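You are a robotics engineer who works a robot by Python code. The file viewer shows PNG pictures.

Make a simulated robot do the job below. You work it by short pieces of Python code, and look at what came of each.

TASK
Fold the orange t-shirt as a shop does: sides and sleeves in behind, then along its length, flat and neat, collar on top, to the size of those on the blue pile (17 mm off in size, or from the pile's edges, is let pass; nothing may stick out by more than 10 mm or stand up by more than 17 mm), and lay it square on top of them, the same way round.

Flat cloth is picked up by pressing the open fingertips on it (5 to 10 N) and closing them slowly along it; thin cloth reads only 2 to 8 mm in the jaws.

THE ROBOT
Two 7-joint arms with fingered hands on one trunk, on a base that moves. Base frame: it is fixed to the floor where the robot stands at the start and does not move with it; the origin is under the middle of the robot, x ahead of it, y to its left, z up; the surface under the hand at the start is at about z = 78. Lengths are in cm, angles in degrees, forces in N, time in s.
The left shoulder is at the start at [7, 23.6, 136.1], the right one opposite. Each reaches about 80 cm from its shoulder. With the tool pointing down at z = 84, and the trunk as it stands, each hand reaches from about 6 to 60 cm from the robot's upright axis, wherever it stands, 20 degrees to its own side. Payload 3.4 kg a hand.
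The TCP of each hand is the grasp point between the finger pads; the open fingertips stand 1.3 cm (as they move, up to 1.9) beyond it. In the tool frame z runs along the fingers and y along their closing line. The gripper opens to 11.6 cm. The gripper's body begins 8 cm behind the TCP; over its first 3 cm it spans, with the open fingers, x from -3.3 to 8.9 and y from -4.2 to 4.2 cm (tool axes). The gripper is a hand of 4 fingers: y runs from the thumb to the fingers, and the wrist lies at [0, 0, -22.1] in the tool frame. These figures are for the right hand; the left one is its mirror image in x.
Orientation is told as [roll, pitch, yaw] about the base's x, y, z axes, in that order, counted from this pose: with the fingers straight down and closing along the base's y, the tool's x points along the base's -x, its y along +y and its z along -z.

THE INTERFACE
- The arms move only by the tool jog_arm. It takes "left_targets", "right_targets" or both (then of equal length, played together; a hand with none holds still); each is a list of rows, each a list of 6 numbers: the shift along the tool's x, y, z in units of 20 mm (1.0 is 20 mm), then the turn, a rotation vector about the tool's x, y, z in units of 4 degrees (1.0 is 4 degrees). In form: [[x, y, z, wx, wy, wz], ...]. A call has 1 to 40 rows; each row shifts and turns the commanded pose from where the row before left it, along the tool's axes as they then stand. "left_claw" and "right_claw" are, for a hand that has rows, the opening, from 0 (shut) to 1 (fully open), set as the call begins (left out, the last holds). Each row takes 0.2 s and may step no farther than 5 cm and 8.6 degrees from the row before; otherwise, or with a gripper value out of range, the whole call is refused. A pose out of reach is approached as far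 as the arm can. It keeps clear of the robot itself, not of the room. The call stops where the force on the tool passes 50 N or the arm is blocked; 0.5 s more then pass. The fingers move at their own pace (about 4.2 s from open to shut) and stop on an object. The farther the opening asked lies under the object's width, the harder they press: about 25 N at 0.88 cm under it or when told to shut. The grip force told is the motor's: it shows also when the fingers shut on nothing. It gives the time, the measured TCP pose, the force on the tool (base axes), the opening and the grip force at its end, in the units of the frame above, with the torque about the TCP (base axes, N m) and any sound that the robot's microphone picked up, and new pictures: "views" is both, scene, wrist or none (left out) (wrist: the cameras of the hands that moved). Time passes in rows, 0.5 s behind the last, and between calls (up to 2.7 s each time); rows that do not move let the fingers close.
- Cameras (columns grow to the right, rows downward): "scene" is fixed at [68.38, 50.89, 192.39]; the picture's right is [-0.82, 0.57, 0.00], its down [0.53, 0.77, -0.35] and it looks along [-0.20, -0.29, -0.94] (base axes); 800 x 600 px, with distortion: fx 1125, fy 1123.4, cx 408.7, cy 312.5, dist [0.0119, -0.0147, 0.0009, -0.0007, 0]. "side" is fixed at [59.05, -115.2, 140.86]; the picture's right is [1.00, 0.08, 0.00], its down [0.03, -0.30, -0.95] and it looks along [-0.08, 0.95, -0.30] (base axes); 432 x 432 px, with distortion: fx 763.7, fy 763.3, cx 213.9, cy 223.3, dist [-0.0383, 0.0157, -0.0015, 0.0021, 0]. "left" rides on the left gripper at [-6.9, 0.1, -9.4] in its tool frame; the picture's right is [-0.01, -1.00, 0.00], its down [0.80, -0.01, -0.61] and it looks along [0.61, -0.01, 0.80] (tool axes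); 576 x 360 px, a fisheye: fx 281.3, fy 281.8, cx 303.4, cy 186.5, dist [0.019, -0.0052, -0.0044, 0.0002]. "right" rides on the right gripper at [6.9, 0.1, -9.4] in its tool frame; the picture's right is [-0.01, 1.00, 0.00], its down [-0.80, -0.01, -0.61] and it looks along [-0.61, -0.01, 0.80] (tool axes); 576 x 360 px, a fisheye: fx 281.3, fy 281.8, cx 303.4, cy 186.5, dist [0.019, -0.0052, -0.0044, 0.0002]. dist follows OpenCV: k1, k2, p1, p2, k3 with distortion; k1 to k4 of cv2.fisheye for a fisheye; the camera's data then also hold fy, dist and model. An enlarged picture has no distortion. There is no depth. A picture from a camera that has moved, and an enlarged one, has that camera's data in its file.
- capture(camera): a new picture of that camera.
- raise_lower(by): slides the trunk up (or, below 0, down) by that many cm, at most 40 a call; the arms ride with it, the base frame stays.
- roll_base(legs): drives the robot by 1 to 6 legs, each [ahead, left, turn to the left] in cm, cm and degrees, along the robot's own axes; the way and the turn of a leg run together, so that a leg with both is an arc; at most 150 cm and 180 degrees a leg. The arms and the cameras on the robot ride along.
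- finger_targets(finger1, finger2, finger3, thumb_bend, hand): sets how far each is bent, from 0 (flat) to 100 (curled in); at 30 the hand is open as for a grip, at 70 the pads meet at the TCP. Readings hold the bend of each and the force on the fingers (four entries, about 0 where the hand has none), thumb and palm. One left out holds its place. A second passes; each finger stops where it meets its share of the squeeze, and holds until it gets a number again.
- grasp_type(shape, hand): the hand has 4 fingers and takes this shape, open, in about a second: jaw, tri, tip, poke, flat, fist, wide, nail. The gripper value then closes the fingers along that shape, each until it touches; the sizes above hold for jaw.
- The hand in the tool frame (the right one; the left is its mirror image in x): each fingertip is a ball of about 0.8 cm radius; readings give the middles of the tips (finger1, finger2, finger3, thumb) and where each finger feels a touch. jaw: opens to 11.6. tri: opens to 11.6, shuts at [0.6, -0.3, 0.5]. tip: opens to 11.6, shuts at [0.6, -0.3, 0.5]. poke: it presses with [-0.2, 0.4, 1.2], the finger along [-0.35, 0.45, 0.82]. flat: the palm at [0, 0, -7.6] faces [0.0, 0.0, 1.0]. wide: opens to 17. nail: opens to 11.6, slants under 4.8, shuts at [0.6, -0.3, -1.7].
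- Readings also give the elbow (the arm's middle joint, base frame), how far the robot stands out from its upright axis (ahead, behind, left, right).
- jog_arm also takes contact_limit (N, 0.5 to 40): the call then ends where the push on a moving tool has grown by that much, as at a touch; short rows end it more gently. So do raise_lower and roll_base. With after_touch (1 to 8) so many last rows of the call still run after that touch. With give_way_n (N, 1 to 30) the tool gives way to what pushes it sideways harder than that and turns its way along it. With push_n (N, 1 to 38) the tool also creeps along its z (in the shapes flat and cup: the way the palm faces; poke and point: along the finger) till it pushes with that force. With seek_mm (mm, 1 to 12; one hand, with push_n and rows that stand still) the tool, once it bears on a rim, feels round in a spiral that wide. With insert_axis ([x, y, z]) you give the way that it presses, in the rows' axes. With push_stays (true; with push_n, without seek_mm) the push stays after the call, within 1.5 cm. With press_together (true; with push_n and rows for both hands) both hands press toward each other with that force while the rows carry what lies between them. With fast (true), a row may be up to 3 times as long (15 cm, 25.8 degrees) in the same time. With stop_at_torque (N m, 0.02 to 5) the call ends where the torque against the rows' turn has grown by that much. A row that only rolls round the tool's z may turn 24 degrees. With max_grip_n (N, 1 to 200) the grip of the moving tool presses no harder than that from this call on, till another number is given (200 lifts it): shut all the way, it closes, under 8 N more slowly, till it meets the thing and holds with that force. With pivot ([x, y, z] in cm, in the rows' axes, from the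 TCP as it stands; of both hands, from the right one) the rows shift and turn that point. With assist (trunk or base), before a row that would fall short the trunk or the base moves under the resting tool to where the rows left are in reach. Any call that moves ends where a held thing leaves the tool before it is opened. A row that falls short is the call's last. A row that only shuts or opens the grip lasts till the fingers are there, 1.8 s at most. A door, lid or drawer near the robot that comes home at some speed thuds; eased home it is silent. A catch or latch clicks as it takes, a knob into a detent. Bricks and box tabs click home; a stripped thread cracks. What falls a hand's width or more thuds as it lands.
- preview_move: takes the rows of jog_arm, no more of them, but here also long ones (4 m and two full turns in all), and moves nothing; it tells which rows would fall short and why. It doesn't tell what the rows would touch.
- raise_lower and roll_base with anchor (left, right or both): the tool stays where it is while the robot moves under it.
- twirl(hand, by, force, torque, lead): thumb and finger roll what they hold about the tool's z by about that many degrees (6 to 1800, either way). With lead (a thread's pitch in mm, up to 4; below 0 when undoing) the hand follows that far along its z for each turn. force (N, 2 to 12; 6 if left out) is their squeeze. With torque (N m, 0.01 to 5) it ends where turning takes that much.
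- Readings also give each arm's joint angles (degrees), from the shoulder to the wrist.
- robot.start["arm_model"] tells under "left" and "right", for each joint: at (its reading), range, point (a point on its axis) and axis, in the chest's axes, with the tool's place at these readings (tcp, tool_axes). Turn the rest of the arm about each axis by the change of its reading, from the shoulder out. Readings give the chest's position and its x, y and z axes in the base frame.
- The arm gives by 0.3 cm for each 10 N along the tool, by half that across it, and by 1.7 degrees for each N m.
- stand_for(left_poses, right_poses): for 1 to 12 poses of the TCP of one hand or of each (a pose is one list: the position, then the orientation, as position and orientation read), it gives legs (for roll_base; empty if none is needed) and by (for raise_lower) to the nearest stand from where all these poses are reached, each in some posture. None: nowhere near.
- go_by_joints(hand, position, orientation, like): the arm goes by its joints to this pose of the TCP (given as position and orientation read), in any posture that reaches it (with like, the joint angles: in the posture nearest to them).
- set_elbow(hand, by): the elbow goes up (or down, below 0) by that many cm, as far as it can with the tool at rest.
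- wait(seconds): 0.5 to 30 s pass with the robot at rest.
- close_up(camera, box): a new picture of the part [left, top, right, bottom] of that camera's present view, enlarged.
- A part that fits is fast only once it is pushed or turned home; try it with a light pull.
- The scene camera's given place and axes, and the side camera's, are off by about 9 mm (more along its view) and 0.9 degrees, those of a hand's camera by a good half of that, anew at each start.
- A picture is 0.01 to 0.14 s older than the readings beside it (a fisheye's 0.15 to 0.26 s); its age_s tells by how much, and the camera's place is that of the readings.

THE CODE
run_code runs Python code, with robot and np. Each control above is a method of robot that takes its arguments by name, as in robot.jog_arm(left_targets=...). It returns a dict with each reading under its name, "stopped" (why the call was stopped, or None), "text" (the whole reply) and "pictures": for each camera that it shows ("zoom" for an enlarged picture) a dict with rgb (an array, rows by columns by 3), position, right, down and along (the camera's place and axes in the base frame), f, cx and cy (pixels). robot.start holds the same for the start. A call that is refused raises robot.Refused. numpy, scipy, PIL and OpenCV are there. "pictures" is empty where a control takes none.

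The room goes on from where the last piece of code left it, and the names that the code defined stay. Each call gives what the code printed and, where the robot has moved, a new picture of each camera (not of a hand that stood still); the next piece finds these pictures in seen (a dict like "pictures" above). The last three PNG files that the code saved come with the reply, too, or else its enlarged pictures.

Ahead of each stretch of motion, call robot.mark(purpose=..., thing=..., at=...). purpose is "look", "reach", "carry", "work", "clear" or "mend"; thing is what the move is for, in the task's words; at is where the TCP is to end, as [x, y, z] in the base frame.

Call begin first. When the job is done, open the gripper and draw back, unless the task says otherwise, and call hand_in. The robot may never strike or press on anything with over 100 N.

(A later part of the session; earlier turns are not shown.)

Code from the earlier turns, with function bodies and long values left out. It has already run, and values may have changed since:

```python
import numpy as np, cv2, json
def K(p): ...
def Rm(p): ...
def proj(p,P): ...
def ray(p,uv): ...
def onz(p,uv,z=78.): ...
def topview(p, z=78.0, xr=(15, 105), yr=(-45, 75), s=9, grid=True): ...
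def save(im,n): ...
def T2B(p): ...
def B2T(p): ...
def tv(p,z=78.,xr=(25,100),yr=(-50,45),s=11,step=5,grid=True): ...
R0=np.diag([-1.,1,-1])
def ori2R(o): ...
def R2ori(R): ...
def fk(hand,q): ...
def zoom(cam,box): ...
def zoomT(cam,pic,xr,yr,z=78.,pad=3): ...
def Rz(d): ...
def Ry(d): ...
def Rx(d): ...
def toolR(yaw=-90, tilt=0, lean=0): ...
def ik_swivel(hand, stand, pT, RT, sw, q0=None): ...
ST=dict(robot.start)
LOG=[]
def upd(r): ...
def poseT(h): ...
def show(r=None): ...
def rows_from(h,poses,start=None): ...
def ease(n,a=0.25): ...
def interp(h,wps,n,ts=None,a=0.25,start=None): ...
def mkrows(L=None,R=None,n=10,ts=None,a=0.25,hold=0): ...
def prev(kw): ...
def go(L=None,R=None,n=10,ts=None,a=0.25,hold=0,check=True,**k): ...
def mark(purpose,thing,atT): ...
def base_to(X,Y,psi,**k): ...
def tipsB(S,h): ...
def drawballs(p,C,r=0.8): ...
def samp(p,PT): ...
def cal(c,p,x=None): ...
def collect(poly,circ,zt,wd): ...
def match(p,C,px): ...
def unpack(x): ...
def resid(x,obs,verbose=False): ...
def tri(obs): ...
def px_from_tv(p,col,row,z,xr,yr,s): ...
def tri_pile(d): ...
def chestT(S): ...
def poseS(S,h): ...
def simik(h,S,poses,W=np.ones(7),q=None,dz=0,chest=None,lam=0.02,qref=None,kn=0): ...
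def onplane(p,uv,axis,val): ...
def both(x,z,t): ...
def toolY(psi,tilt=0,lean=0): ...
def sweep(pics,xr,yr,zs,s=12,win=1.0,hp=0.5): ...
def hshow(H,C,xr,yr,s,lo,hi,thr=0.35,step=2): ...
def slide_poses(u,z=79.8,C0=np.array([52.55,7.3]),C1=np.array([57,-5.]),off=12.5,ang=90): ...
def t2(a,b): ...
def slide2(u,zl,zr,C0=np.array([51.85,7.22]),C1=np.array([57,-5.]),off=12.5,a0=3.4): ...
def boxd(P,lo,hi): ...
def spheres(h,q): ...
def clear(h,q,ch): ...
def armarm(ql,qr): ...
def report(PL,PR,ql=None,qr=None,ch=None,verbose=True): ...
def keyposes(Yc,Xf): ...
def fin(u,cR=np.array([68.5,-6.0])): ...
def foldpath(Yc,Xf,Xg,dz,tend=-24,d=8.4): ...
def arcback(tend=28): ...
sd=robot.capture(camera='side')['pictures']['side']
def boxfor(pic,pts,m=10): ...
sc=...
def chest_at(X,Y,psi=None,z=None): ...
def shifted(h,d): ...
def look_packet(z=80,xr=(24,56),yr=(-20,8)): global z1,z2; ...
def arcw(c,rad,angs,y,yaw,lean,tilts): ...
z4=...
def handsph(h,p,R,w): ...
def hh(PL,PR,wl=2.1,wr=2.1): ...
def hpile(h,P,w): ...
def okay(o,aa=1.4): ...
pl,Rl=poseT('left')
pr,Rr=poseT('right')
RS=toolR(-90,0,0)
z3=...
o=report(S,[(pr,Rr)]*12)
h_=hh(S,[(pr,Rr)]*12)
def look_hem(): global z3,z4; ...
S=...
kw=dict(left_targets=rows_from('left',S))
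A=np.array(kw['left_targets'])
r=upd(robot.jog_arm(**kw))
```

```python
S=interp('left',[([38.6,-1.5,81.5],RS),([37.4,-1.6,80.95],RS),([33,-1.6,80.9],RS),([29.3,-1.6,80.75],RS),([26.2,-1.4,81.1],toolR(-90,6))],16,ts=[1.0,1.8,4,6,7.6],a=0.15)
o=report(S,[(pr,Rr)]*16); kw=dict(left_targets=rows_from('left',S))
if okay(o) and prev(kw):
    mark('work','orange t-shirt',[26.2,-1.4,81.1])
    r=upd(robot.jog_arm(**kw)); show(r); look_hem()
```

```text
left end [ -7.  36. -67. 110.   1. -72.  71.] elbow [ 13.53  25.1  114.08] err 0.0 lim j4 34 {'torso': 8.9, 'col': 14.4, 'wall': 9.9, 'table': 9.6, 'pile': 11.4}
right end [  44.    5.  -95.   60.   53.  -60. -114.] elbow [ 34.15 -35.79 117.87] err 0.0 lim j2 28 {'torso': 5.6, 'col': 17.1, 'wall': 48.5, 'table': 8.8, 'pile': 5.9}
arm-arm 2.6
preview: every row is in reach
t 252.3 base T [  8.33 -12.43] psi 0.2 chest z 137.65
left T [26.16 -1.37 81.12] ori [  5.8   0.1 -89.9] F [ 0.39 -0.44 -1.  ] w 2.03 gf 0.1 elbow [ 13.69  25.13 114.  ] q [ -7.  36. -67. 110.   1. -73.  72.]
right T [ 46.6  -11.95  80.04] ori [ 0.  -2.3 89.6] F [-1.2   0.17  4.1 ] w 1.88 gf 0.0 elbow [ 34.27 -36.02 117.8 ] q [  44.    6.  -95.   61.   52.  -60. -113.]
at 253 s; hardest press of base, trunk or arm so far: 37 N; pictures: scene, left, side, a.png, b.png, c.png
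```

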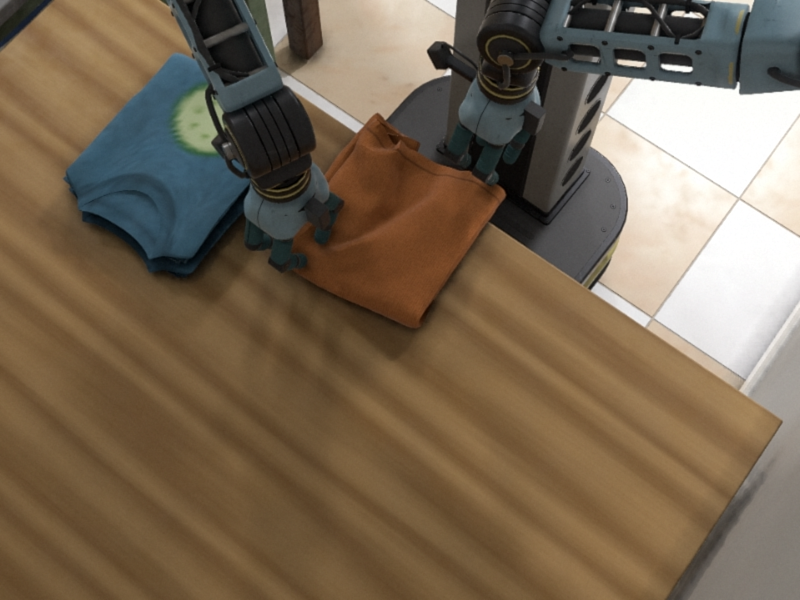

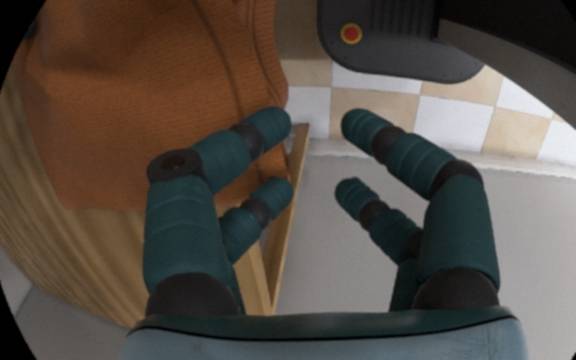

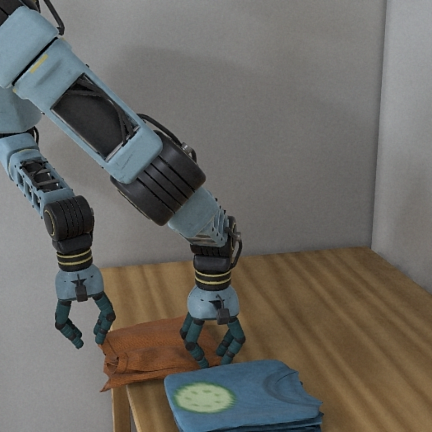

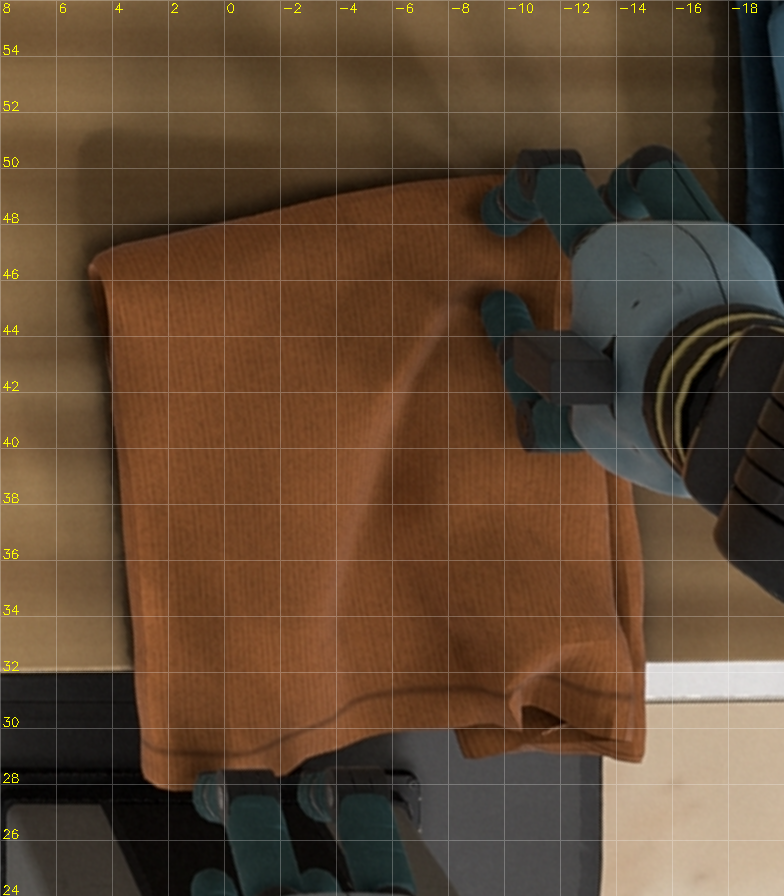

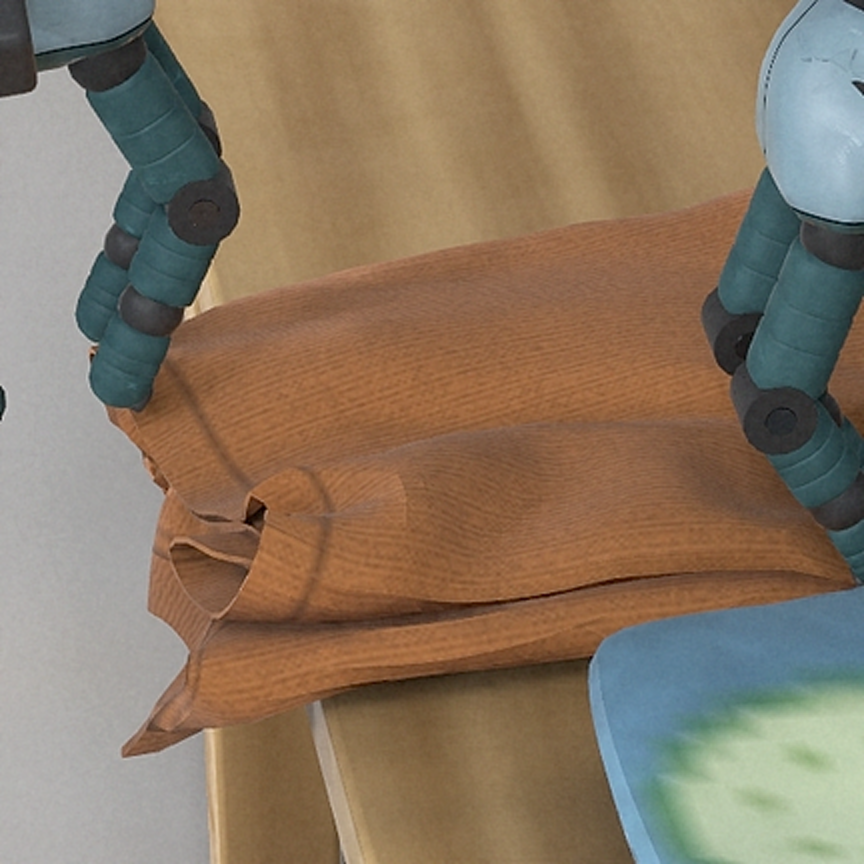

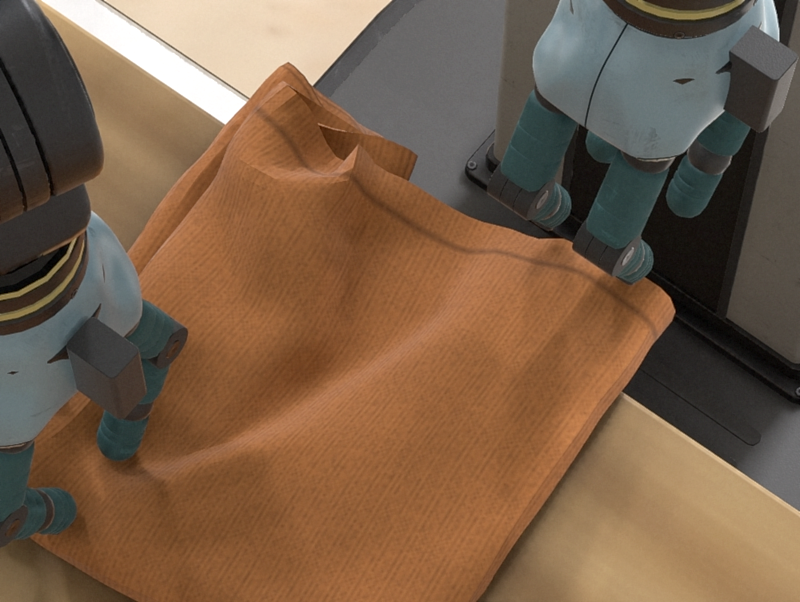

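```python
def toolP(h,tilt,splay=12,psi=0):
    return Rz(psi)@Ry(-tilt)@Rx(-splay if h=='left' else splay)@Rz(-90 if h=='left' else 90)@R0
def pair(X,Y,z,tilt,psi,sep=12.2,splay=12):
    e=Rz(psi)@np.array([0,sep/2,0]); c=np.array([X,Y,z],float)
    return (c+e,toolP('left',tilt,splay,psi)),(c-e,toolP('right',tilt,splay,psi))
def pairpath(wps,n,start=None,ts=None,a=0.25,**k):
    W=[pair(*w,**k) for w in wps]
    if ts is None:
        P=[(start[0][0] if start else poseT('left')[0])]+[w[0][0] for w in W]; ts=np.cumsum(np.linalg.norm(np.diff(P,axis=0),axis=1)+0.5)
    return interp('left',[w[0] for w in W],n,ts,a,start=start[0] if start else None),interp('right',[w[1] for w in W],n,ts,a,start=start[1] if start else None)
a,b=pair(31,-5.5,80,60,5); print('hands',hh([a],[b],7,7), hh([pair(31,-5.5,80,60,5,splay=10)[0]],[pair(31,-5.5,80,60,5,splay=10)[1]],7,7))
pl,Rl=poseT('left'); pr,Rr=poseT('right')
A1=interp('left',[([25.5,0.5,82.5],toolP('left',18,6,2)),([27,1.2,85.5],toolP('left',32,12,4))],12,ts=[1,2])
B1=interp('right',[(pr+[0,0,2.5],Rr),([41,-13.5,86],toolP('right',12,7,2)),([29.5,-12.5,86],toolP('right',32,12,4))],12,ts=[1,2.2,4.2])
o1=report(A1,B1); print(hh(A1,B1))
for t in(55,62):
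  for Xr,Yr in[(0,-12.4),(-4,-12.4),(-8,-12.4),(-4,-15),(-8,-15)]:
    d=np.array([Xr-8.33,Yr+12.43,0]); st=((A1[-1][0]+d,A1[-1][1]),(B1[-1][0]+d,B1[-1][1]))
    PL,PR=pairpath([(25,-5.9,78.5,t,5),(32.3,-5.3,78,t,5),(31.2,-5.4,80.2,t,5),(32.5,-5.3,86,t-10,5),(40,-4.6,97,20,5)],30,start=st)
    o=report(PL,PR,o1['left']['q'],o1['right']['q'],ch=chest_at(Xr,Yr),verbose=False)
    print(t,Xr,Yr,{h:{k:round(float(o[h][k]),1) for k in('err','torso','col','wall','table')}|{'lim':'j%d %.0f'%(o[h]['lim'].argmin()+1,o[h]['lim'].min())} for h in('left','right')},round(o['aa'],1))
```

```text
hands 2.3 1.6
left end [-21.  51. -67. 119. -40. -52.  97.] elbow [  9.28  30.65 119.23] err 0.0 lim j4 25 {'torso': 10.2, 'col': 8.2, 'wall': 4.3, 'table': 11.6, 'pile': 15.9}
right end [  29.   25. -115.  109.  -17.  -74.  -69.] elbow [ 26.71 -45.39 114.56] err 0.0 lim j2 28 {'torso': 5.6, 'col': 9.7, 'wall': 48.5, 'table': 9.0, 'pile': 6.1}
arm-arm 4.1
4.1
55 0 -12.4 {'left': {'err': 0.0, 'torso': 9.2, 'col': 6.7, 'wall': 4.4, 'table': 7.0, 'lim': 'j4 19'}, 'right': {'err': 0.0, 'torso': 6.3, 'col': 7.8, 'wall': 49.6, 'table': 5.0, 'lim': 'j3 27'}} 2.3
55 -4 -12.4 {'left': {'err': 0.0, 'torso': 9.0, 'col': 8.1, 'wall': 4.4, 'table': 6.9, 'lim': 'j4 25'}, 'right': {'err': 0.0, 'torso': 6.2, 'col': 9.7, 'wall': 49.6, 'table': 4.9, 'lim': 'j3 29'}} 2.3
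55 -8 -12.4 {'left': {'err': 0.0, 'torso': 8.6, 'col': 8.2, 'wall': 4.4, 'table': 6.9, 'lim': 'j4 25'}, 'right': {'err': 0.0, 'torso': 5.8, 'col': 9.8, 'wall': 49.6, 'table': 4.9, 'lim': 'j2 30'}} 2.3
55 -4 -15 {'left': {'err': 0.0, 'torso': 9.5, 'col': 8.2, 'wall': 5.9, 'table': 7.0, 'lim': 'j4 25'}, 'right': {'err': 0.0, 'torso': 5.3, 'col': 9.7, 'wall': 49.6, 'table': 4.9, 'lim': 'j2 27'}} 2.3
55 -8 -15 {'left': {'err': 0.0, 'torso': 9.2, 'col': 8.2, 'wall': 6.9, 'table': 6.9, 'lim': 'j4 25'}, 'right': {'err': 0.0, 'torso': 4.9, 'col': 9.8, 'wall': 49.6, 'table': 4.9, 'lim': 'j2 25'}} 2.3
62 0 -12.4 {'left': {'err': 0.0, 'torso': 8.7, 'col': 5.5, 'wall': 4.4, 'table': 7.0, 'lim': 'j4 19'}, 'right': {'err': 0.0, 'torso': 5.7, 'col': 6.6, 'wall': 49.6, 'table': 4.9, 'lim': 'j3 25'}} 2.3
62 -4 -12.4 {'left': {'err': 0.0, 'torso': 8.5, 'col': 7.7, 'wall': 4.4, 'table': 7.0, 'lim': 'j4 25'}, 'right': {'err': 0.0, 'torso': 5.5, 'col': 9.1, 'wall': 49.6, 'table': 4.8, 'lim': 'j3 27'}} 2.3
62 -8 -12.4 {'left': {'err': 0.0, 'torso': 8.2, 'col': 8.2, 'wall': 4.4, 'table': 6.9, 'lim': 'j4 25'}, 'right': {'err': 0.0, 'torso': 5.1, 'col': 9.7, 'wall': 49.6, 'table': 4.8, 'lim': 'j2 26'}} 2.3
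62 -4 -15 {'left': {'err': 0.0, 'torso': 9.0, 'col': 8.1, 'wall': 6.0, 'table': 7.0, 'lim': 'j4 24'}, 'right': {'err': 0.0, 'torso': 4.2, 'col': 9.1, 'wall': 49.6, 'table': 4.8, 'lim': 'j2 23'}} 2.3
62 -8 -15 {'left': {'err': 0.0, 'torso': 8.7, 'col': 8.2, 'wall': 7.0, 'table': 6.9, 'lim': 'j4 25'}, 'right': {'err': 0.0, 'torso': 3.6, 'col': 9.7, 'wall': 49.6, 'table': 4.8, 'lim': 'j2 21'}} 2.3
at 253 s; hardest press of base, trunk or arm so far: 37 N; pictures: none, as the robot has not moved
```

```python
def summ(o): return {h[0]:{k:round(float(o[h][k]),1) for k in('err','torso','col','wall','pile')}|{'lim':'j%d %.0f'%(o[h]['lim'].argmin()+1,o[h]['lim'].min())} for h in('left','right')},round(o['aa'],1)
def anchored(q,poses,c0,c1,n=12):
    ql,qr=q; worst={}
    for a in np.linspace(0,1,n+1)[1:]:
        ch=chest_at(*(np.array(c0)*(1-a)+np.array(c1)*a)); o=report([poses[0]],[poses[1]],ql,qr,ch=ch,verbose=False); ql,qr=o['left']['q'],o['right']['q']
        for h in('left','right'):
            for k in('torso','col','wall'): worst[h[0]+k]=round(min(worst.get(h[0]+k,99),float(o[h][k])),1)
            worst[h[0]+'lim']=round(min(worst.get(h[0]+'lim',99),float(o[h]['lim'].min())))
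        worst['aa']=round(min(worst.get('aa',99),float(o['aa'])),1)
    return (ql,qr),worst
Xr,Yr=-2,-14.5; t=60
d=np.array([Xr-8.33,Yr+12.43,0]); st=((A1[-1][0]+d,A1[-1][1]),(B1[-1][0]+d,B1[-1][1]))
PL,PR=pairpath([(25,-5.9,78.5,t,5),(32.3,-5.3,78,t,5),(31.2,-5.4,80.2,t,5),(32.5,-5.3,86,t-10,5),(38,-5,98,20,5),(38,-14,102,5,4),(37,-28.6,101.5,-8,2.5)],40,start=st)
o=report(PL,PR,o1['left']['q'],o1['right']['q'],ch=chest_at(Xr,Yr),verbose=False); print('carry',summ(o))
for X2,Y2 in[(15,-20),(17,-20),(19,-20),(17,-25),(19,-25),(21,-25),(19,-29)]:
    q,w=anchored((o['left']['q'],o['right']['q']),(PL[-1],PR[-1]),(Xr,Yr),(X2,Y2))
    QL,QR=pairpath([(37,-28.6,97.5,-12,2.5),(45,-28.3,91,-27,2.5),(53.3,-28,84,-40,2.5),(60,-27.7,84.3,-35,2.5)],24,start=(PL[-1],PR[-1]))
    o2=report(QL,QR,*q,ch=chest_at(X2,Y2),verbose=False)
    print(X2,Y2,w); print('   ',summ(o2),np.round(o2['left']['q']),np.round(o2['right']['q']),'min elbow Y',round(min(k[1][1] for k in o2['right']['o'])))
```

```text
carry ({'l': {'err': 0.0, 'torso': 5.1, 'col': 7.7, 'wall': 5.1, 'pile': 17.7, 'lim': 'j4 19'}, 'r': {'err': 0.0, 'torso': 5.0, 'col': 8.4, 'wall': 50.1, 'pile': 8.1, 'lim': 'j2 26'}}, np.float64(2.3))
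15 -20 {'ltorso': 5.4, 'lcol': 16.6, 'lwall': 24.3, 'llim': 14, 'rtorso': 10.0, 'rcol': 21.0, 'rwall': 73.2, 'rlim': 2, 'aa': 2.3}
    ({'l': {'err': 9.1, 'torso': 1.9, 'col': 15.4, 'wall': 23.9, 'pile': 8.4, 'lim': 'j2 5'}, 'r': {'err': 14.8, 'torso': 2.4, 'col': 15.7, 'wall': 60.0, 'pile': 7.1, 'lim': 'j4 0'}}, np.float64(-6.2)) [ 57. -17. -58.  13.  68. -79.  14.] [  55.  -14.  -87.    7.   98.  -90. -170.] min elbow Y -68
17 -20 {'ltorso': 4.7, 'lcol': 16.4, 'lwall': 24.1, 'llim': 14, 'rtorso': 8.8, 'rcol': 20.9, 'rwall': 73.2, 'rlim': 0, 'aa': 2.3}
    ({'l': {'err': 7.6, 'torso': 1.2, 'col': 15.3, 'wall': 23.6, 'pile': 7.1, 'lim': 'j2 0'}, 'r': {'err': 7.8, 'torso': 3.3, 'col': 16.4, 'wall': 65.8, 'pile': 6.5, 'lim': 'j4 0'}}, np.float64(-2.7)) [ 58. -23. -57.   2.  69. -78.  12.] [  54.    5.  -88.   27.   98.  -86. -162.] min elbow Y -68
19 -20 {'ltorso': 3.2, 'lcol': 16.2, 'lwall': 24.1, 'llim': 13, 'rtorso': 8.4, 'rcol': 20.8, 'rwall': 73.2, 'rlim': 0, 'aa': 2.3}
    ({'l': {'err': 6.9, 'torso': 1.2, 'col': 15.0, 'wall': 23.3, 'pile': 7.1, 'lim': 'j2 0'}, 'r': {'err': 14.3, 'torso': 2.0, 'col': 15.5, 'wall': 59.2, 'pile': 6.5, 'lim': 'j4 0'}}, np.float64(-4.5)) [ 45.  -8. -62.  28.  68. -86.  31.] [  53.  -18.  -88.    2.   99.  -89. -172.] min elbow Y -68
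17 -25 {'ltorso': 5.0, 'lcol': 16.9, 'lwall': 24.1, 'llim': 8, 'rtorso': 6.7, 'rcol': 20.8, 'rwall': 73.2, 'rlim': 2, 'aa': 2.3}
    ({'l': {'err': 10.9, 'torso': 1.7, 'col': 15.7, 'wall': 23.8, 'pile': 6.6, 'lim': 'j4 0'}, 'r': {'err': 10.5, 'torso': 2.8, 'col': 16.0, 'wall': 63.6, 'pile': 6.6, 'lim': 'j4 2'}}, np.float64(-5.5)) [ 48.  -7. -60.  24.  68. -86.  22.] [  54.   -5.  -88.   18.   98.  -86. -165.] min elbow Y -69
19 -25 {'ltorso': 3.4, 'lcol': 16.9, 'lwall': 23.9, 'llim': 5, 'rtorso': 5.2, 'rcol': 20.7, 'rwall': 73.2, 'rlim': 0, 'aa': 2.3}
    ({'l': {'err': 7.9, 'torso': 1.9, 'col': 15.7, 'wall': 23.5, 'pile': 6.4, 'lim': 'j4 0'}, 'r': {'err': 6.0, 'torso': 2.8, 'col': 16.1, 'wall': 67.5, 'pile': 6.5, 'lim': 'j4 0'}}, np.float64(-3.7)) [ 51. -14. -60.  10.  71. -83.  16.] [  53.  -13.  -87.    5.   98.  -86. -170.] min elbow Y -69
21 -25 {'ltorso': 1.6, 'lcol': 16.9, 'lwall': 23.7, 'llim': 3, 'rtorso': 4.2, 'rcol': 20.3, 'rwall': 73.2, 'rlim': 0, 'aa': 2.3}
    ({'l': {'err': 6.1, 'torso': 1.6, 'col': 15.6, 'wall': 23.2, 'pile': 6.4, 'lim': 'j4 0'}, 'r': {'err': 2.5, 'torso': 3.6, 'col': 16.8, 'wall': 72.1, 'pile': 6.5, 'lim': 'j4 0'}}, np.float64(-0.3)) [ 53. -19. -60.   2.  72. -81.  12.] [  51.   -5.  -88.   11.   97.  -85. -167.] min elbow Y -70
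19 -29 {'ltorso': 3.5, 'lcol': 16.9, 'lwall': 23.7, 'llim': 0, 'rtorso': 4.7, 'rcol': 20.4, 'rwall': 73.2, 'rlim': 3, 'aa': 2.3}
    ({'l': {'err': 8.9, 'torso': 2.4, 'col': 16.1, 'wall': 23.6, 'pile': 6.4, 'lim': 'j4 0'}, 'r': {'err': 10.1, 'torso': 1.4, 'col': 14.9, 'wall': 64.3, 'pile': 6.5, 'lim': 'j4 0'}}, np.float64(-2.9)) [ 55. -16. -59.   5.  72. -82.   7.] [  52.    5.  -88.   39.   96.  -83. -151.] min elbow Y -70
at 253 s; hardest press of base, trunk or arm so far: 37 N; pictures: none, as the robot has not moved
```

```python
so=np.array([r['stands out'] for r in LOG if 'stands out' in r]); print('min stands out',so.min(0))
cs=cal('scene',seen['scene'])
for z in(20,25,30): print(z,[np.round(onplane(cs,p,2,z)[0,:2]-np.array([8.33,-12.43]),1) for p in[(626,200),(610,255),(592,282),(585,150),(440,80),(410,92),(392,112)]])
print('leg?',[np.round(onplane(cal('side',seen['side']),p,1,35)[0],1) for p in[(113,420),(131,420)]])
PL,PR=pairpath([(25,-5.9,78.5,t,5),(32.3,-5.3,78,t,5),(31.2,-5.4,80.2,t,5),(32.5,-5.3,86,t-10,5),(38,-5,98,20,5),(38,-14,102,8,4),(37,-28.6,101.5,0,2.5),(37,-28.6,97.5,-3,2.5),(44,-28.3,92,-16,2.5)],50,start=st)
o=report(PL,PR,o1['left']['q'],o1['right']['q'],ch=chest_at(Xr,Yr),verbose=False); print('carry',summ(o),np.round(o['left']['q']),np.round(o['right']['q']))
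for c in[(24,-18,0),(26,-18,0),(26,-21,0),(24,-18,-10),(26,-16,-10),(26,-16,-15),(27,-18,-8)]:
    q,w=anchored((o['left']['q'],o['right']['q']),(PL[-1],PR[-1]),(Xr,Yr,0.2),c)
    QL,QR=pairpath([(49,-28.2,88,-28,2.5),(53.3,-28,84,-40,2.5),(59,-27.7,84.3,-32,2.5),(60,-27.7,89,-15,2.5)],30,start=(PL[-1],PR[-1]))
    o2=report(QL,QR,*q,ch=chest_at(*c),verbose=False)
    print(c,w); print('   ',summ(o2),'min elbow Y',round(min(k[1][1] for k in o2['right']['o'])))
```

```text
min stands out [26. 26. 30. 29.]
20 [array([-20.1,  18.5]), array([-9.9, 22.1]), array([-4. , 22.5]), array([-23.8,   7.5]), array([-19.5, -20.8]), array([-14.2, -23.5]), array([ -9. , -23.5])]
25 [array([-17.4,  19.1]), array([-7.5, 22.6]), array([-1.8, 23. ]), array([-21. ,   8.4]), array([-16.8, -19.1]), array([-11.7, -21.7]), array([ -6.7, -21.6])]
30 [array([-14.7,  19.7]), array([-5.1, 23.1]), array([ 0.4, 23.5]), array([-18.2,   9.4]), array([-14.1, -17.3]), array([ -9.2, -19.8]), array([ -4.3, -19.8])]
leg? [array([32.5, 35. , 40.7]), array([36.8, 35. , 40.2])]
carry ({'l': {'err': 0.0, 'torso': 2.2, 'col': 7.7, 'wall': 5.1, 'pile': 16.4, 'lim': 'j2 6'}, 'r': {'err': 0.0, 'torso': 5.0, 'col': 8.4, 'wall': 50.1, 'pile': 7.9, 'lim': 'j7 17'}}, np.float64(2.3)) [ 53. -17. -56.  25.  56. -79.  38.] [  59.   34.  -86.   64.   91.  -76. -155.]
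(24, -18, 0) {'ltorso': 3.2, 'lcol': 15.4, 'lwall': 23.6, 'llim': 14, 'rtorso': 10.8, 'rcol': 20.6, 'rwall': 72.8, 'rlim': 19, 'aa': 2.3}
    ({'l': {'err': 0.0, 'torso': 3.1, 'col': 15.1, 'wall': 23.6, 'pile': 6.4, 'lim': 'j2 15'}, 'r': {'err': 0.0, 'torso': 8.9, 'col': 19.2, 'wall': 72.1, 'pile': 6.5, 'lim': 'j7 19'}}, np.float64(2.3)) min elbow Y -64
(26, -18, 0) {'ltorso': 3.3, 'lcol': 15.3, 'lwall': 23.2, 'llim': 14, 'rtorso': 10.8, 'rcol': 20.6, 'rwall': 72.8, 'rlim': 16, 'aa': 2.3}
    ({'l': {'err': 0.0, 'torso': 3.8, 'col': 15.0, 'wall': 23.3, 'pile': 6.4, 'lim': 'j2 19'}, 'r': {'err': 0.0, 'torso': 9.4, 'col': 19.3, 'wall': 72.1, 'pile': 6.5, 'lim': 'j4 17'}}, np.float64(2.3)) min elbow Y -65
(26, -21, 0) {'ltorso': 3.4, 'lcol': 15.8, 'lwall': 23.5, 'llim': 15, 'rtorso': 10.8, 'rcol': 20.5, 'rwall': 72.8, 'rlim': 17, 'aa': 2.3}
    ({'l': {'err': 0.0, 'torso': 4.9, 'col': 15.4, 'wall': 23.5, 'pile': 6.4, 'lim': 'j2 26'}, 'r': {'err': 0.0, 'torso': 8.8, 'col': 19.1, 'wall': 72.1, 'pile': 6.5, 'lim': 'j4 18'}}, np.float64(2.3)) min elbow Y -66
(24, -18, -10) {'ltorso': 3.5, 'lcol': 15.8, 'lwall': 22.6, 'llim': 16, 'rtorso': 10.6, 'rcol': 20.5, 'rwall': 72.8, 'rlim': 21, 'aa': 2.3}
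    ({'l': {'err': 0.0, 'torso': 5.9, 'col': 15.8, 'wall': 22.6, 'pile': 6.4, 'lim': 'j4 29'}, 'r': {'err': 0.0, 'torso': 5.7, 'col': 17.7, 'wall': 72.1, 'pile': 6.5, 'lim': 'j7 9'}}, np.float64(2.3)) min elbow Y -64
(26, -16, -10) {'ltorso': 3.5, 'lcol': 15.4, 'lwall': 22.3, 'llim': 16, 'rtorso': 10.7, 'rcol': 20.6, 'rwall': 72.8, 'rlim': 21, 'aa': 2.3}
    ({'l': {'err': 0.0, 'torso': 5.7, 'col': 15.4, 'wall': 22.3, 'pile': 6.4, 'lim': 'j6 29'}, 'r': {'err': 0.0, 'torso': 7.2, 'col': 18.4, 'wall': 72.1, 'pile': 6.5, 'lim': 'j7 13'}}, np.float64(2.3)) min elbow Y -63
(26, -16, -15) {'ltorso': 3.6, 'lcol': 15.5, 'lwall': 22.1, 'llim': 16, 'rtorso': 10.6, 'rcol': 20.6, 'rwall': 72.8, 'rlim': 21, 'aa': 2.3}
    ({'l': {'err': 0.0, 'torso': 6.8, 'col': 15.5, 'wall': 22.1, 'pile': 6.4, 'lim': 'j4 27'}, 'r': {'err': 0.0, 'torso': 5.3, 'col': 17.5, 'wall': 72.1, 'pile': 6.5, 'lim': 'j7 7'}}, np.float64(2.3)) min elbow Y -63
(27, -18, -8) {'ltorso': 3.5, 'lcol': 15.5, 'lwall': 22.4, 'llim': 16, 'rtorso': 10.7, 'rcol': 20.5, 'rwall': 72.8, 'rlim': 20, 'aa': 2.3}
    ({'l': {'err': 0.0, 'torso': 6.0, 'col': 15.5, 'wall': 22.4, 'pile': 6.4, 'lim': 'j4 28'}, 'r': {'err': 0.0, 'torso': 7.7, 'col': 18.6, 'wall': 72.1, 'pile': 6.5, 'lim': 'j7 19'}}, np.float64(2.3)) min elbow Y -65
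at 253 s; hardest press of base, trunk or arm so far: 37 N; pictures: none, as the robot has not moved
```

```python
for Xr,Yr in[(0,-14.5),(1.5,-15.5),(0,-16.5)]:
    t=60; d=np.array([Xr-8.33,Yr+12.43,0]); st=((A1[-1][0]+d,A1[-1][1]),(B1[-1][0]+d,B1[-1][1]))
    PL,PR=pairpath([(25.5,-5.9,78.5,t,5),(32.3,-5.3,78,t,5),(31.2,-5.4,80.2,t,5),(32.5,-5.3,86,t-10,5),(38,-5,98,20,5),(38,-14,102,8,4),(37,-28.6,101.5,2,2.5),(37,-28.6,97.5,0,2.5),(42.5,-28.3,93.3,-10,2.5)],50,start=st)
    o=report(PL,PR,o1['left']['q'],o1['right']['q'],ch=chest_at(Xr,Yr),verbose=False); print('carry',Xr,Yr,summ(o))
    for c in[(23,-19.5,-5),(24.5,-19,-6)]:
        q,w=anchored((o['left']['q'],o['right']['q']),(PL[-1],PR[-1]),(Xr,Yr,0.2),c)
        QL,QR=pairpath([(48,-28.2,88.8,-26,2.5),(53.3,-28,84,-40,2.5),(58.5,-27.7,84.3,-32,2.5),(59,-27.7,89,-15,2.5)],30,start=(PL[-1],PR[-1]))
        o2=report(QL,QR,*q,ch=chest_at(*c),verbose=False)
        print('  ',c,w); print('     ',summ(o2))
```

```text
carry 0 -14.5 ({'l': {'err': 0.0, 'torso': 4.1, 'col': 7.0, 'wall': 4.6, 'pile': 17.8, 'lim': 'j4 15'}, 'r': {'err': 0.0, 'torso': 5.1, 'col': 7.3, 'wall': 50.0, 'pile': 8.2, 'lim': 'j4 22'}}, np.float64(2.3))
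   (23, -19.5, -5) {'ltorso': 4.6, 'lcol': 15.8, 'lwall': 22.8, 'llim': 24, 'rtorso': 10.8, 'rcol': 20.5, 'rwall': 72.9, 'rlim': 16, 'aa': 2.3}
      ({'l': {'err': 0.0, 'torso': 5.0, 'col': 15.7, 'wall': 22.8, 'pile': 6.4, 'lim': 'j4 24'}, 'r': {'err': 0.0, 'torso': 6.8, 'col': 18.2, 'wall': 72.1, 'pile': 6.5, 'lim': 'j7 15'}}, np.float64(2.3))
   (24.5, -19, -6) {'ltorso': 4.6, 'lcol': 15.7, 'lwall': 22.5, 'llim': 23, 'rtorso': 9.9, 'rcol': 20.5, 'rwall': 72.9, 'rlim': 14, 'aa': 2.3}
      ({'l': {'err': 0.0, 'torso': 5.4, 'col': 15.6, 'wall': 22.5, 'pile': 6.4, 'lim': 'j4 23'}, 'r': {'err': 0.0, 'torso': 7.3, 'col': 18.4, 'wall': 72.1, 'pile': 6.5, 'lim': 'j4 14'}}, np.float64(2.3))
carry 1.5 -15.5 ({'l': {'err': 0.0, 'torso': 4.7, 'col': 6.6, 'wall': 4.5, 'pile': 17.7, 'lim': 'j4 12'}, 'r': {'err': 0.0, 'torso': 4.6, 'col': 6.0, 'wall': 50.1, 'pile': 8.1, 'lim': 'j4 18'}}, np.float64(2.3))
   (23, -19.5, -5) {'ltorso': 5.1, 'lcol': 15.9, 'lwall': 22.7, 'llim': 24, 'rtorso': 10.8, 'rcol': 20.4, 'rwall': 72.9, 'rlim': 16, 'aa': 2.3}
      ({'l': {'err': 0.0, 'torso': 5.0, 'col': 15.7, 'wall': 22.7, 'pile': 6.4, 'lim': 'j4 24'}, 'r': {'err': 0.0, 'torso': 6.8, 'col': 18.2, 'wall': 72.1, 'pile': 6.5, 'lim': 'j7 15'}}, np.float64(2.3))
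   (24.5, -19, -6) {'ltorso': 5.1, 'lcol': 15.7, 'lwall': 22.5, 'llim': 23, 'rtorso': 9.9, 'rcol': 20.4, 'rwall': 72.9, 'rlim': 14, 'aa': 2.3}
      ({'l': {'err': 0.0, 'torso': 5.4, 'col': 15.7, 'wall': 22.5, 'pile': 6.4, 'lim': 'j4 23'}, 'r': {'err': 0.0, 'torso': 7.3, 'col': 18.3, 'wall': 72.1, 'pile': 6.5, 'lim': 'j4 14'}}, np.float64(2.3))
carry 0 -16.5 ({'l': {'err': 0.0, 'torso': 4.9, 'col': 7.7, 'wall': 5.2, 'pile': 17.7, 'lim': 'j4 15'}, 'r': {'err': 0.0, 'torso': 4.1, 'col': 7.3, 'wall': 50.0, 'pile': 8.0, 'lim': 'j4 22'}}, np.float64(2.3))
   (23, -19.5, -5) {'ltorso': 5.3, 'lcol': 16.1, 'lwall': 22.5, 'llim': 24, 'rtorso': 10.8, 'rcol': 20.4, 'rwall': 72.9, 'rlim': 16, 'aa': 2.3}
      ({'l': {'err': 0.0, 'torso': 5.0, 'col': 15.9, 'wall': 22.5, 'pile': 6.4, 'lim': 'j4 24'}, 'r': {'err': 0.0, 'torso': 6.8, 'col': 18.2, 'wall': 72.1, 'pile': 6.5, 'lim': 'j7 15'}}, np.float64(2.3))
   (24.5, -19, -6) {'ltorso': 5.3, 'lcol': 16.0, 'lwall': 22.3, 'llim': 23, 'rtorso': 9.9, 'rcol': 20.4, 'rwall': 72.9, 'rlim': 14, 'aa': 2.3}
      ({'l': {'err': 0.0, 'torso': 5.5, 'col': 15.8, 'wall': 22.3, 'pile': 6.4, 'lim': 'j4 23'}, 'r': {'err': 0.0, 'torso': 7.2, 'col': 18.3, 'wall': 72.1, 'pile': 6.5, 'lim': 'j4 14'}}, np.float64(2.3))
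at 253 s; hardest press of base, trunk or arm so far: 37 N; pictures: none, as the robot has not moved
```

```python
pl,Rl=poseT('left'); pr,Rr=poseT('right')
A1=interp('left',[([26.0,-0.3,83],toolP('left',16,2,1)),([28.5,1.5,85.0],toolP('left',32,6,3))],10,ts=[1,2])
B1=interp('right',[(pr+[0,0,2.6],Rr),([42.5,-12.3,86],toolP('right',12,5,2)),([35.2,-11.2,87],toolP('right',34,9,4))],10,ts=[1,2.1,4.0])
o1=report(A1,B1); print(hh(A1,B1)); kw=dict(left_targets=rows_from('left',A1),right_targets=rows_from('right',B1))
def maxstep(kw): return [(round(float(np.linalg.norm(np.array(v)[:,:3],axis=1).max()*2),1),round(float(np.linalg.norm(np.array(v)[:,3:],axis=1).max()*4),1)) for v in kw.values()]
print(maxstep(kw))
if okay(o1) and hh(A1,B1)>1.2 and prev(kw):
    mark('reach','orange t-shirt',[26,0.3,78.4])
    r=upd(robot.jog_arm(**kw)); show(r)
    base_to(0,-15,0.2)
    PL,PR=pairpath([(26.0,-5.9,78.6,60,5)],9)
    o=report(PL,PR); print(hh(PL,PR,7,7)); kw=dict(left_targets=rows_from('left',PL),right_targets=rows_from('right',PR)); print(maxstep(kw))
    print([np.round(p[0],1) for p in PR])
    look_hem()
```

```text
left end [-17.  47. -69. 117. -36. -60.  93.] elbow [ 10.24  29.45 117.78] err 0.0 lim j4 26 {'torso': 10.2, 'col': 8.8, 'wall': 5.6, 'table': 11.6, 'pile': 15.9}
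right end [  36.   21. -113.  106.   -9.  -75.  -71.] elbow [ 29.79 -43.37 115.63] err 0.0 lim j2 29 {'torso': 5.7, 'col': 14.6, 'wall': 48.5, 'table': 9.1, 'pile': 6.2}
arm-arm 4.0
4.0
[(1.1, 4.3), (3.0, 6.3)]
preview: every row is in reach
t 255.3 base T [  8.33 -12.43] psi 0.2 chest z 137.58
left T [28.5   1.49 84.98] ori [ 32.   -4.9 -90.6] F [-0.78 -0.8  -0.8 ] w 2.03 gf 0.0 elbow [ 10.47  29.51 117.7 ] q [-16.  48. -70. 118. -36. -60.  93.]
right T [ 35.24 -11.25  86.88] ori [-34.2  -7.   99. ] F [ 0.09  0.29 -0.8 ] w 1.94 gf 0.1 elbow [ 29.84 -43.32 115.5 ] q [  36.   21. -113.  106.  -10.  -76.  -71.]
t 257.4 base T [ -0.43 -14.96] psi 0.1 chest z 137.58
left T [20.07 -1.08 84.97] ori [ 32.   -4.9 -90.6] F [-0.74 -1.34 -1.2 ] w 2.03 gf 0.1 elbow [  2.09  26.94 117.7 ] q [-16.  48. -70. 118. -36. -60.  93.]
right T [ 26.81 -13.82  86.9 ] ori [-34.2  -7.   99. ] F [-0.82  0.05 -0.4 ] w 1.94 gf 0.0 elbow [ 21.43 -45.99 115.5 ] q [  36.   21. -113.  106.  -10.  -76.  -71.]
left end [-12.  33. -73.  78. -85. -55. 136.] elbow [  2.57  21.31 113.61] err 0.0 lim j4 27 {'torso': 9.7, 'col': 8.0, 'wall': 8.1, 'table': 12.9, 'pile': 22.2}
right end [  21.    4. -124.   62.  -45.  -73.  -45.] elbow [ 14.93 -38.26 111.4 ] err 0.0 lim j3 23 {'torso': 5.3, 'col': 8.1, 'wall': 51.5, 'table': 10.6, 'pile': 14.2}
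arm-arm 2.2
2.2
[(1.2, 4.2), (1.3, 3.9)]
[array([ 26.8, -13.8,  86.6]), array([ 26.8, -13.6,  85.8]), array([ 26.7, -13.3,  84.6]), array([ 26.7, -13. ,  83.4]), array([ 26.6, -12.8,  82.1]), array([ 26.6, -12.5,  80.9]), array([ 26.6, -12.2,  79.7]), array([ 26.5, -12. ,  78.9]), array([ 26.5, -12. ,  78.6])]
at 257 s; hardest press of base, trunk or arm so far: 37 N; pictures: scene, right, left, side, a.png, b.png, c.png
```

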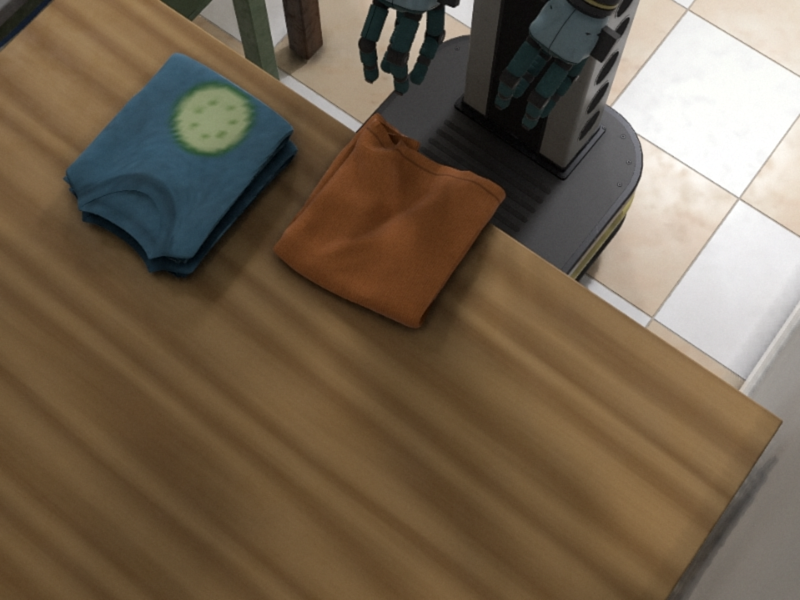

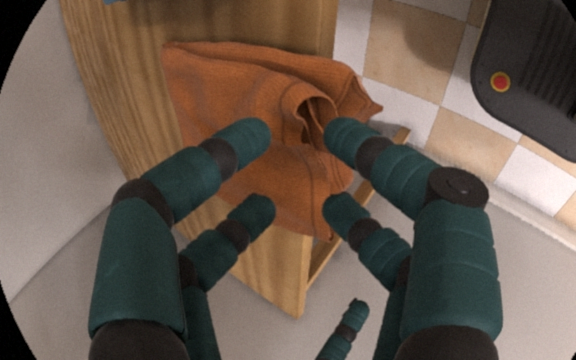

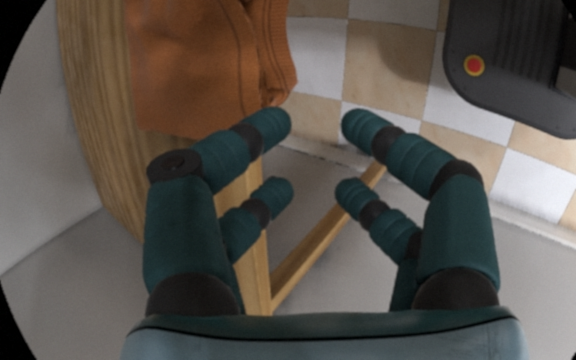

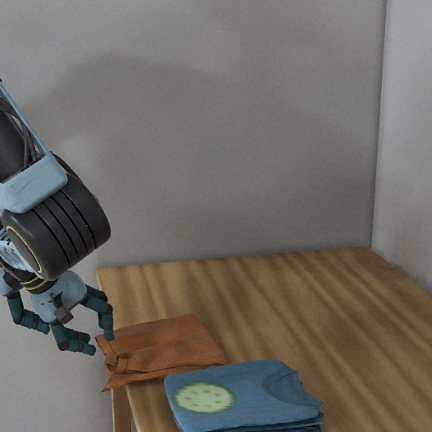

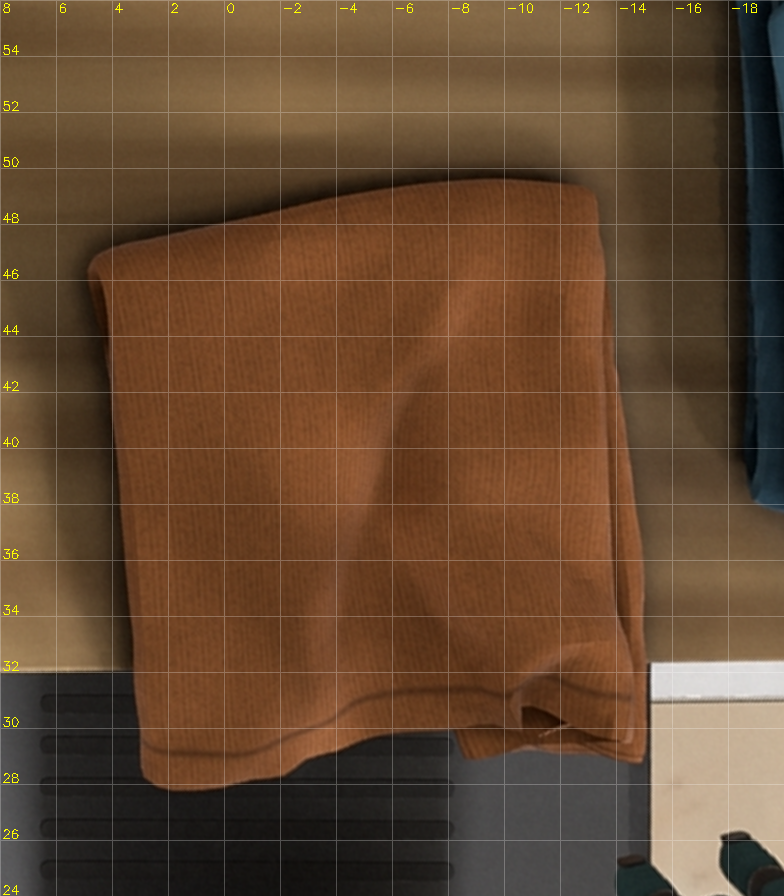

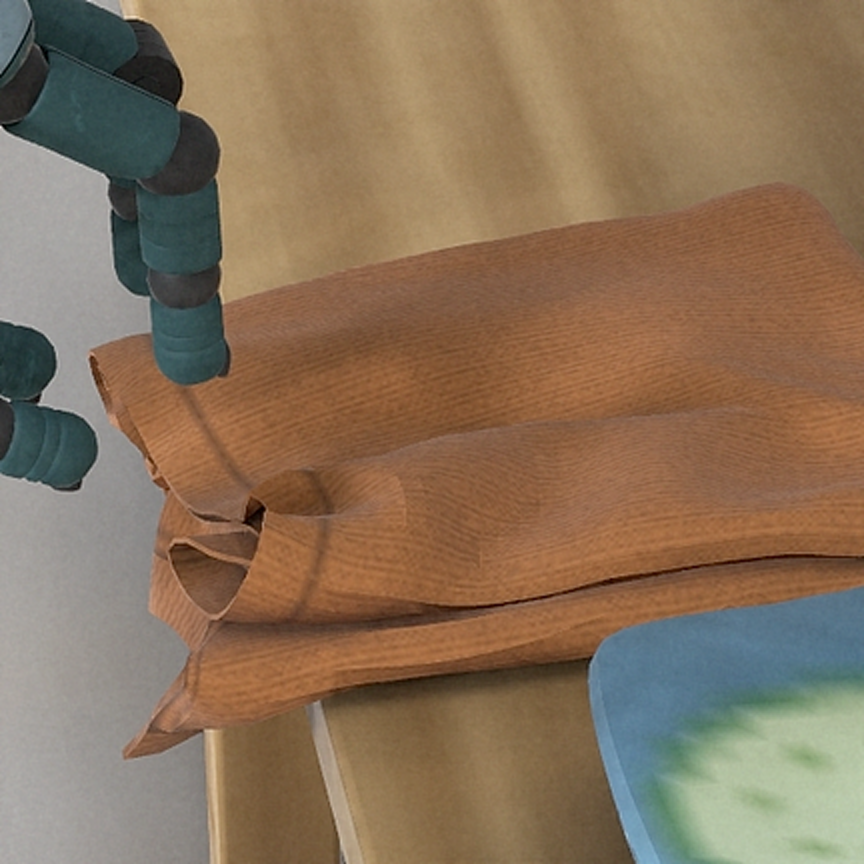

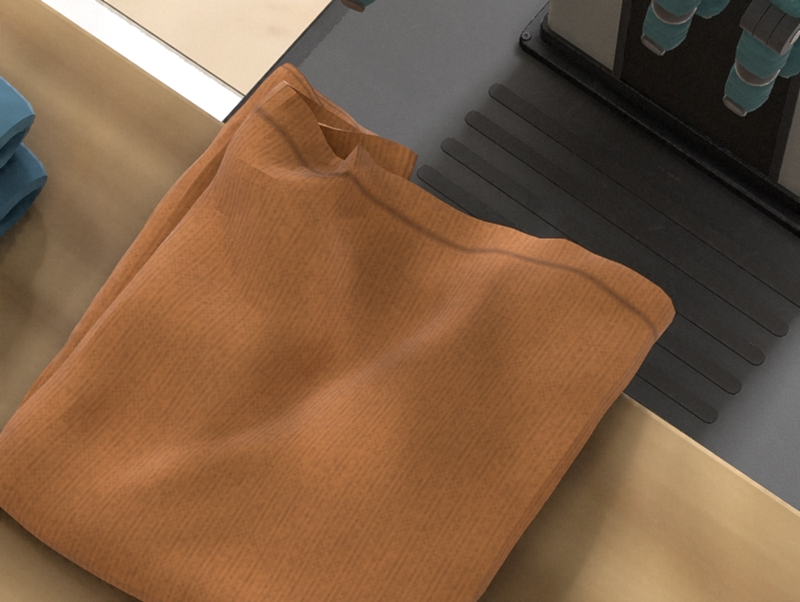

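```python
zl=cal('left',zoom('left',[190,0,320,140])); zr=cal('right',zoom('right',[270,30,400,160]))
save(np.uint8(np.clip((np.hstack([zl['rgb'],zr['rgb']])/255.)**0.8*300,0,255)),'a.png')
wl=cal('left',robot.capture(camera='left')['pictures']['left']); wr=cal('right',robot.capture(camera='right')['pictures']['right'])
a=tv(wl,z=78,xr=(24,40),yr=(-8,12),s=24,step=2); b=tv(wr,z=78,xr=(24,40),yr=(-22,-2),s=24,step=2)
save(np.uint8(np.clip((np.hstack([a,b])/255.)**0.8*290,0,255)),'b.png')
```

```text
at 257 s; hardest press of base, trunk or arm so far: 37 N; pictures: a.png, b.png
```

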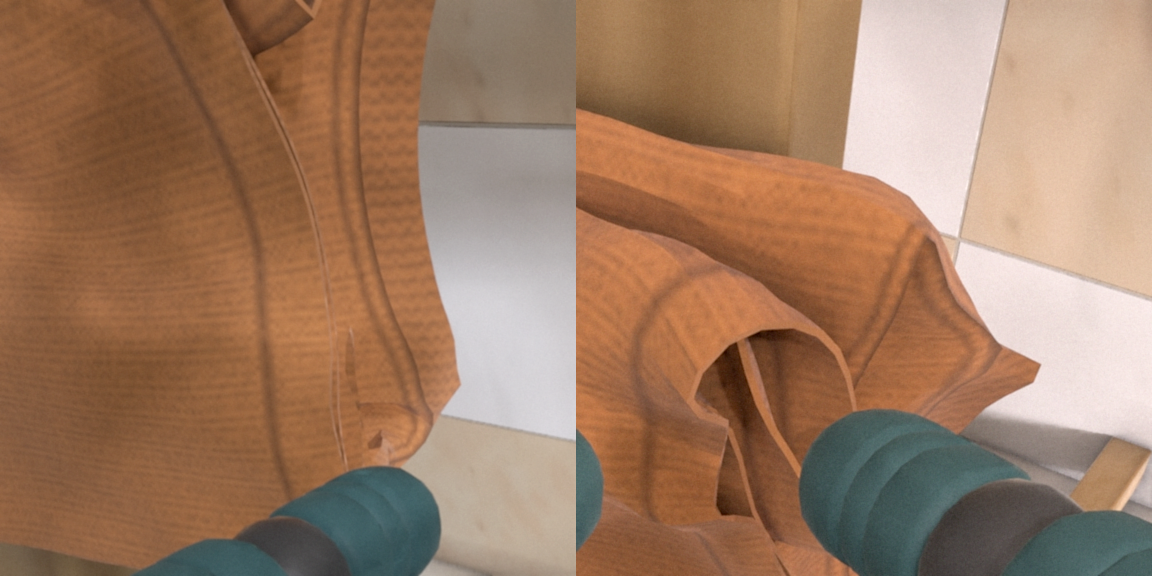

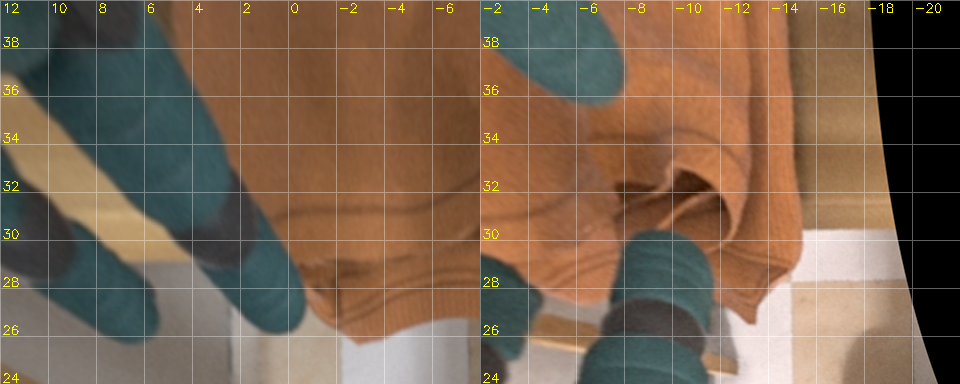

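```python
print('R tip',tri([(zr,(464,366)),(z3,(122/2,756/2))]))
print('R sh',tri([(zr,(354,225)),(z3,(190/2,652/2))]),tri([(zr,(354,225)),(z4,(288,64))]))
print('L tip',tri([(zl,(459,382)),(z3,(149/2,612/2))]))
print('R hem top',tri([(zr,(125,390)),(z3,(248/2,497/2)),(z4,(358,145))]))
print('R hem corner',tri([(zr,(245,337)),(z3,(222/2,612/2)),(z4,(288,85))]))
print('L hem corner',tri([(z4,(672,308)),(z3,(92/2,352/2))]))
print('L sh seam',tri([(zl,(432,422)),(z3,(155/2,562/2))]))
s1=cal('scene',robot.capture(camera='scene')['pictures']['scene'])
print('table edge',[np.round(onplane(z4,p,2,78)[0],2) for p in[(625,395),(790,507),(220,122),(30,0)]])
print('fold corners',tri([(z1c:=cal('scene',seen['scene']),(275,249)),(cal('side',seen['side']),(228,364))]),tri([(z1c,(418,326)),(cal('side',seen['side']),(193,315))]))
```

```text
R tip (array([ 27.26, -11.71,  75.09]), [0.11, 0.11])
R sh (array([ 28.48, -15.6 ,  79.57]), [0.35, 0.35]) (array([ 28.35, -15.3 ,  78.8 ]), [0.09, 0.09])
L tip (array([28.67, -1.68, 73.37]), [0.06, 0.06])
R hem top (array([ 30.72, -11.14,  80.65]), [1.24, 0.48, 0.93])
R hem corner (array([ 29.51, -14.03,  79.97]), [0.32, 0.18, 0.2])
L hem corner (array([27.75,  2.41, 78.78]), [0.1, 0.1])
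L sh seam (array([28.94, -0.73, 74.24]), [0.05, 0.05])
table edge [array([31.26,  2.99, 78.  ]), array([31.18, 10.42, 78.  ]), array([ 31.52, -16.01,  78.  ]), array([ 31.86, -25.16,  78.  ])]
fold corners (array([ 48.92, -13.44,  78.93]), [0.21, 0.21]) (array([46.61,  4.71, 80.25]), [0.01, 0.01])
at 257 s; hardest press of base, trunk or arm so far: 37 N; pictures: none, as the robot has not moved
```

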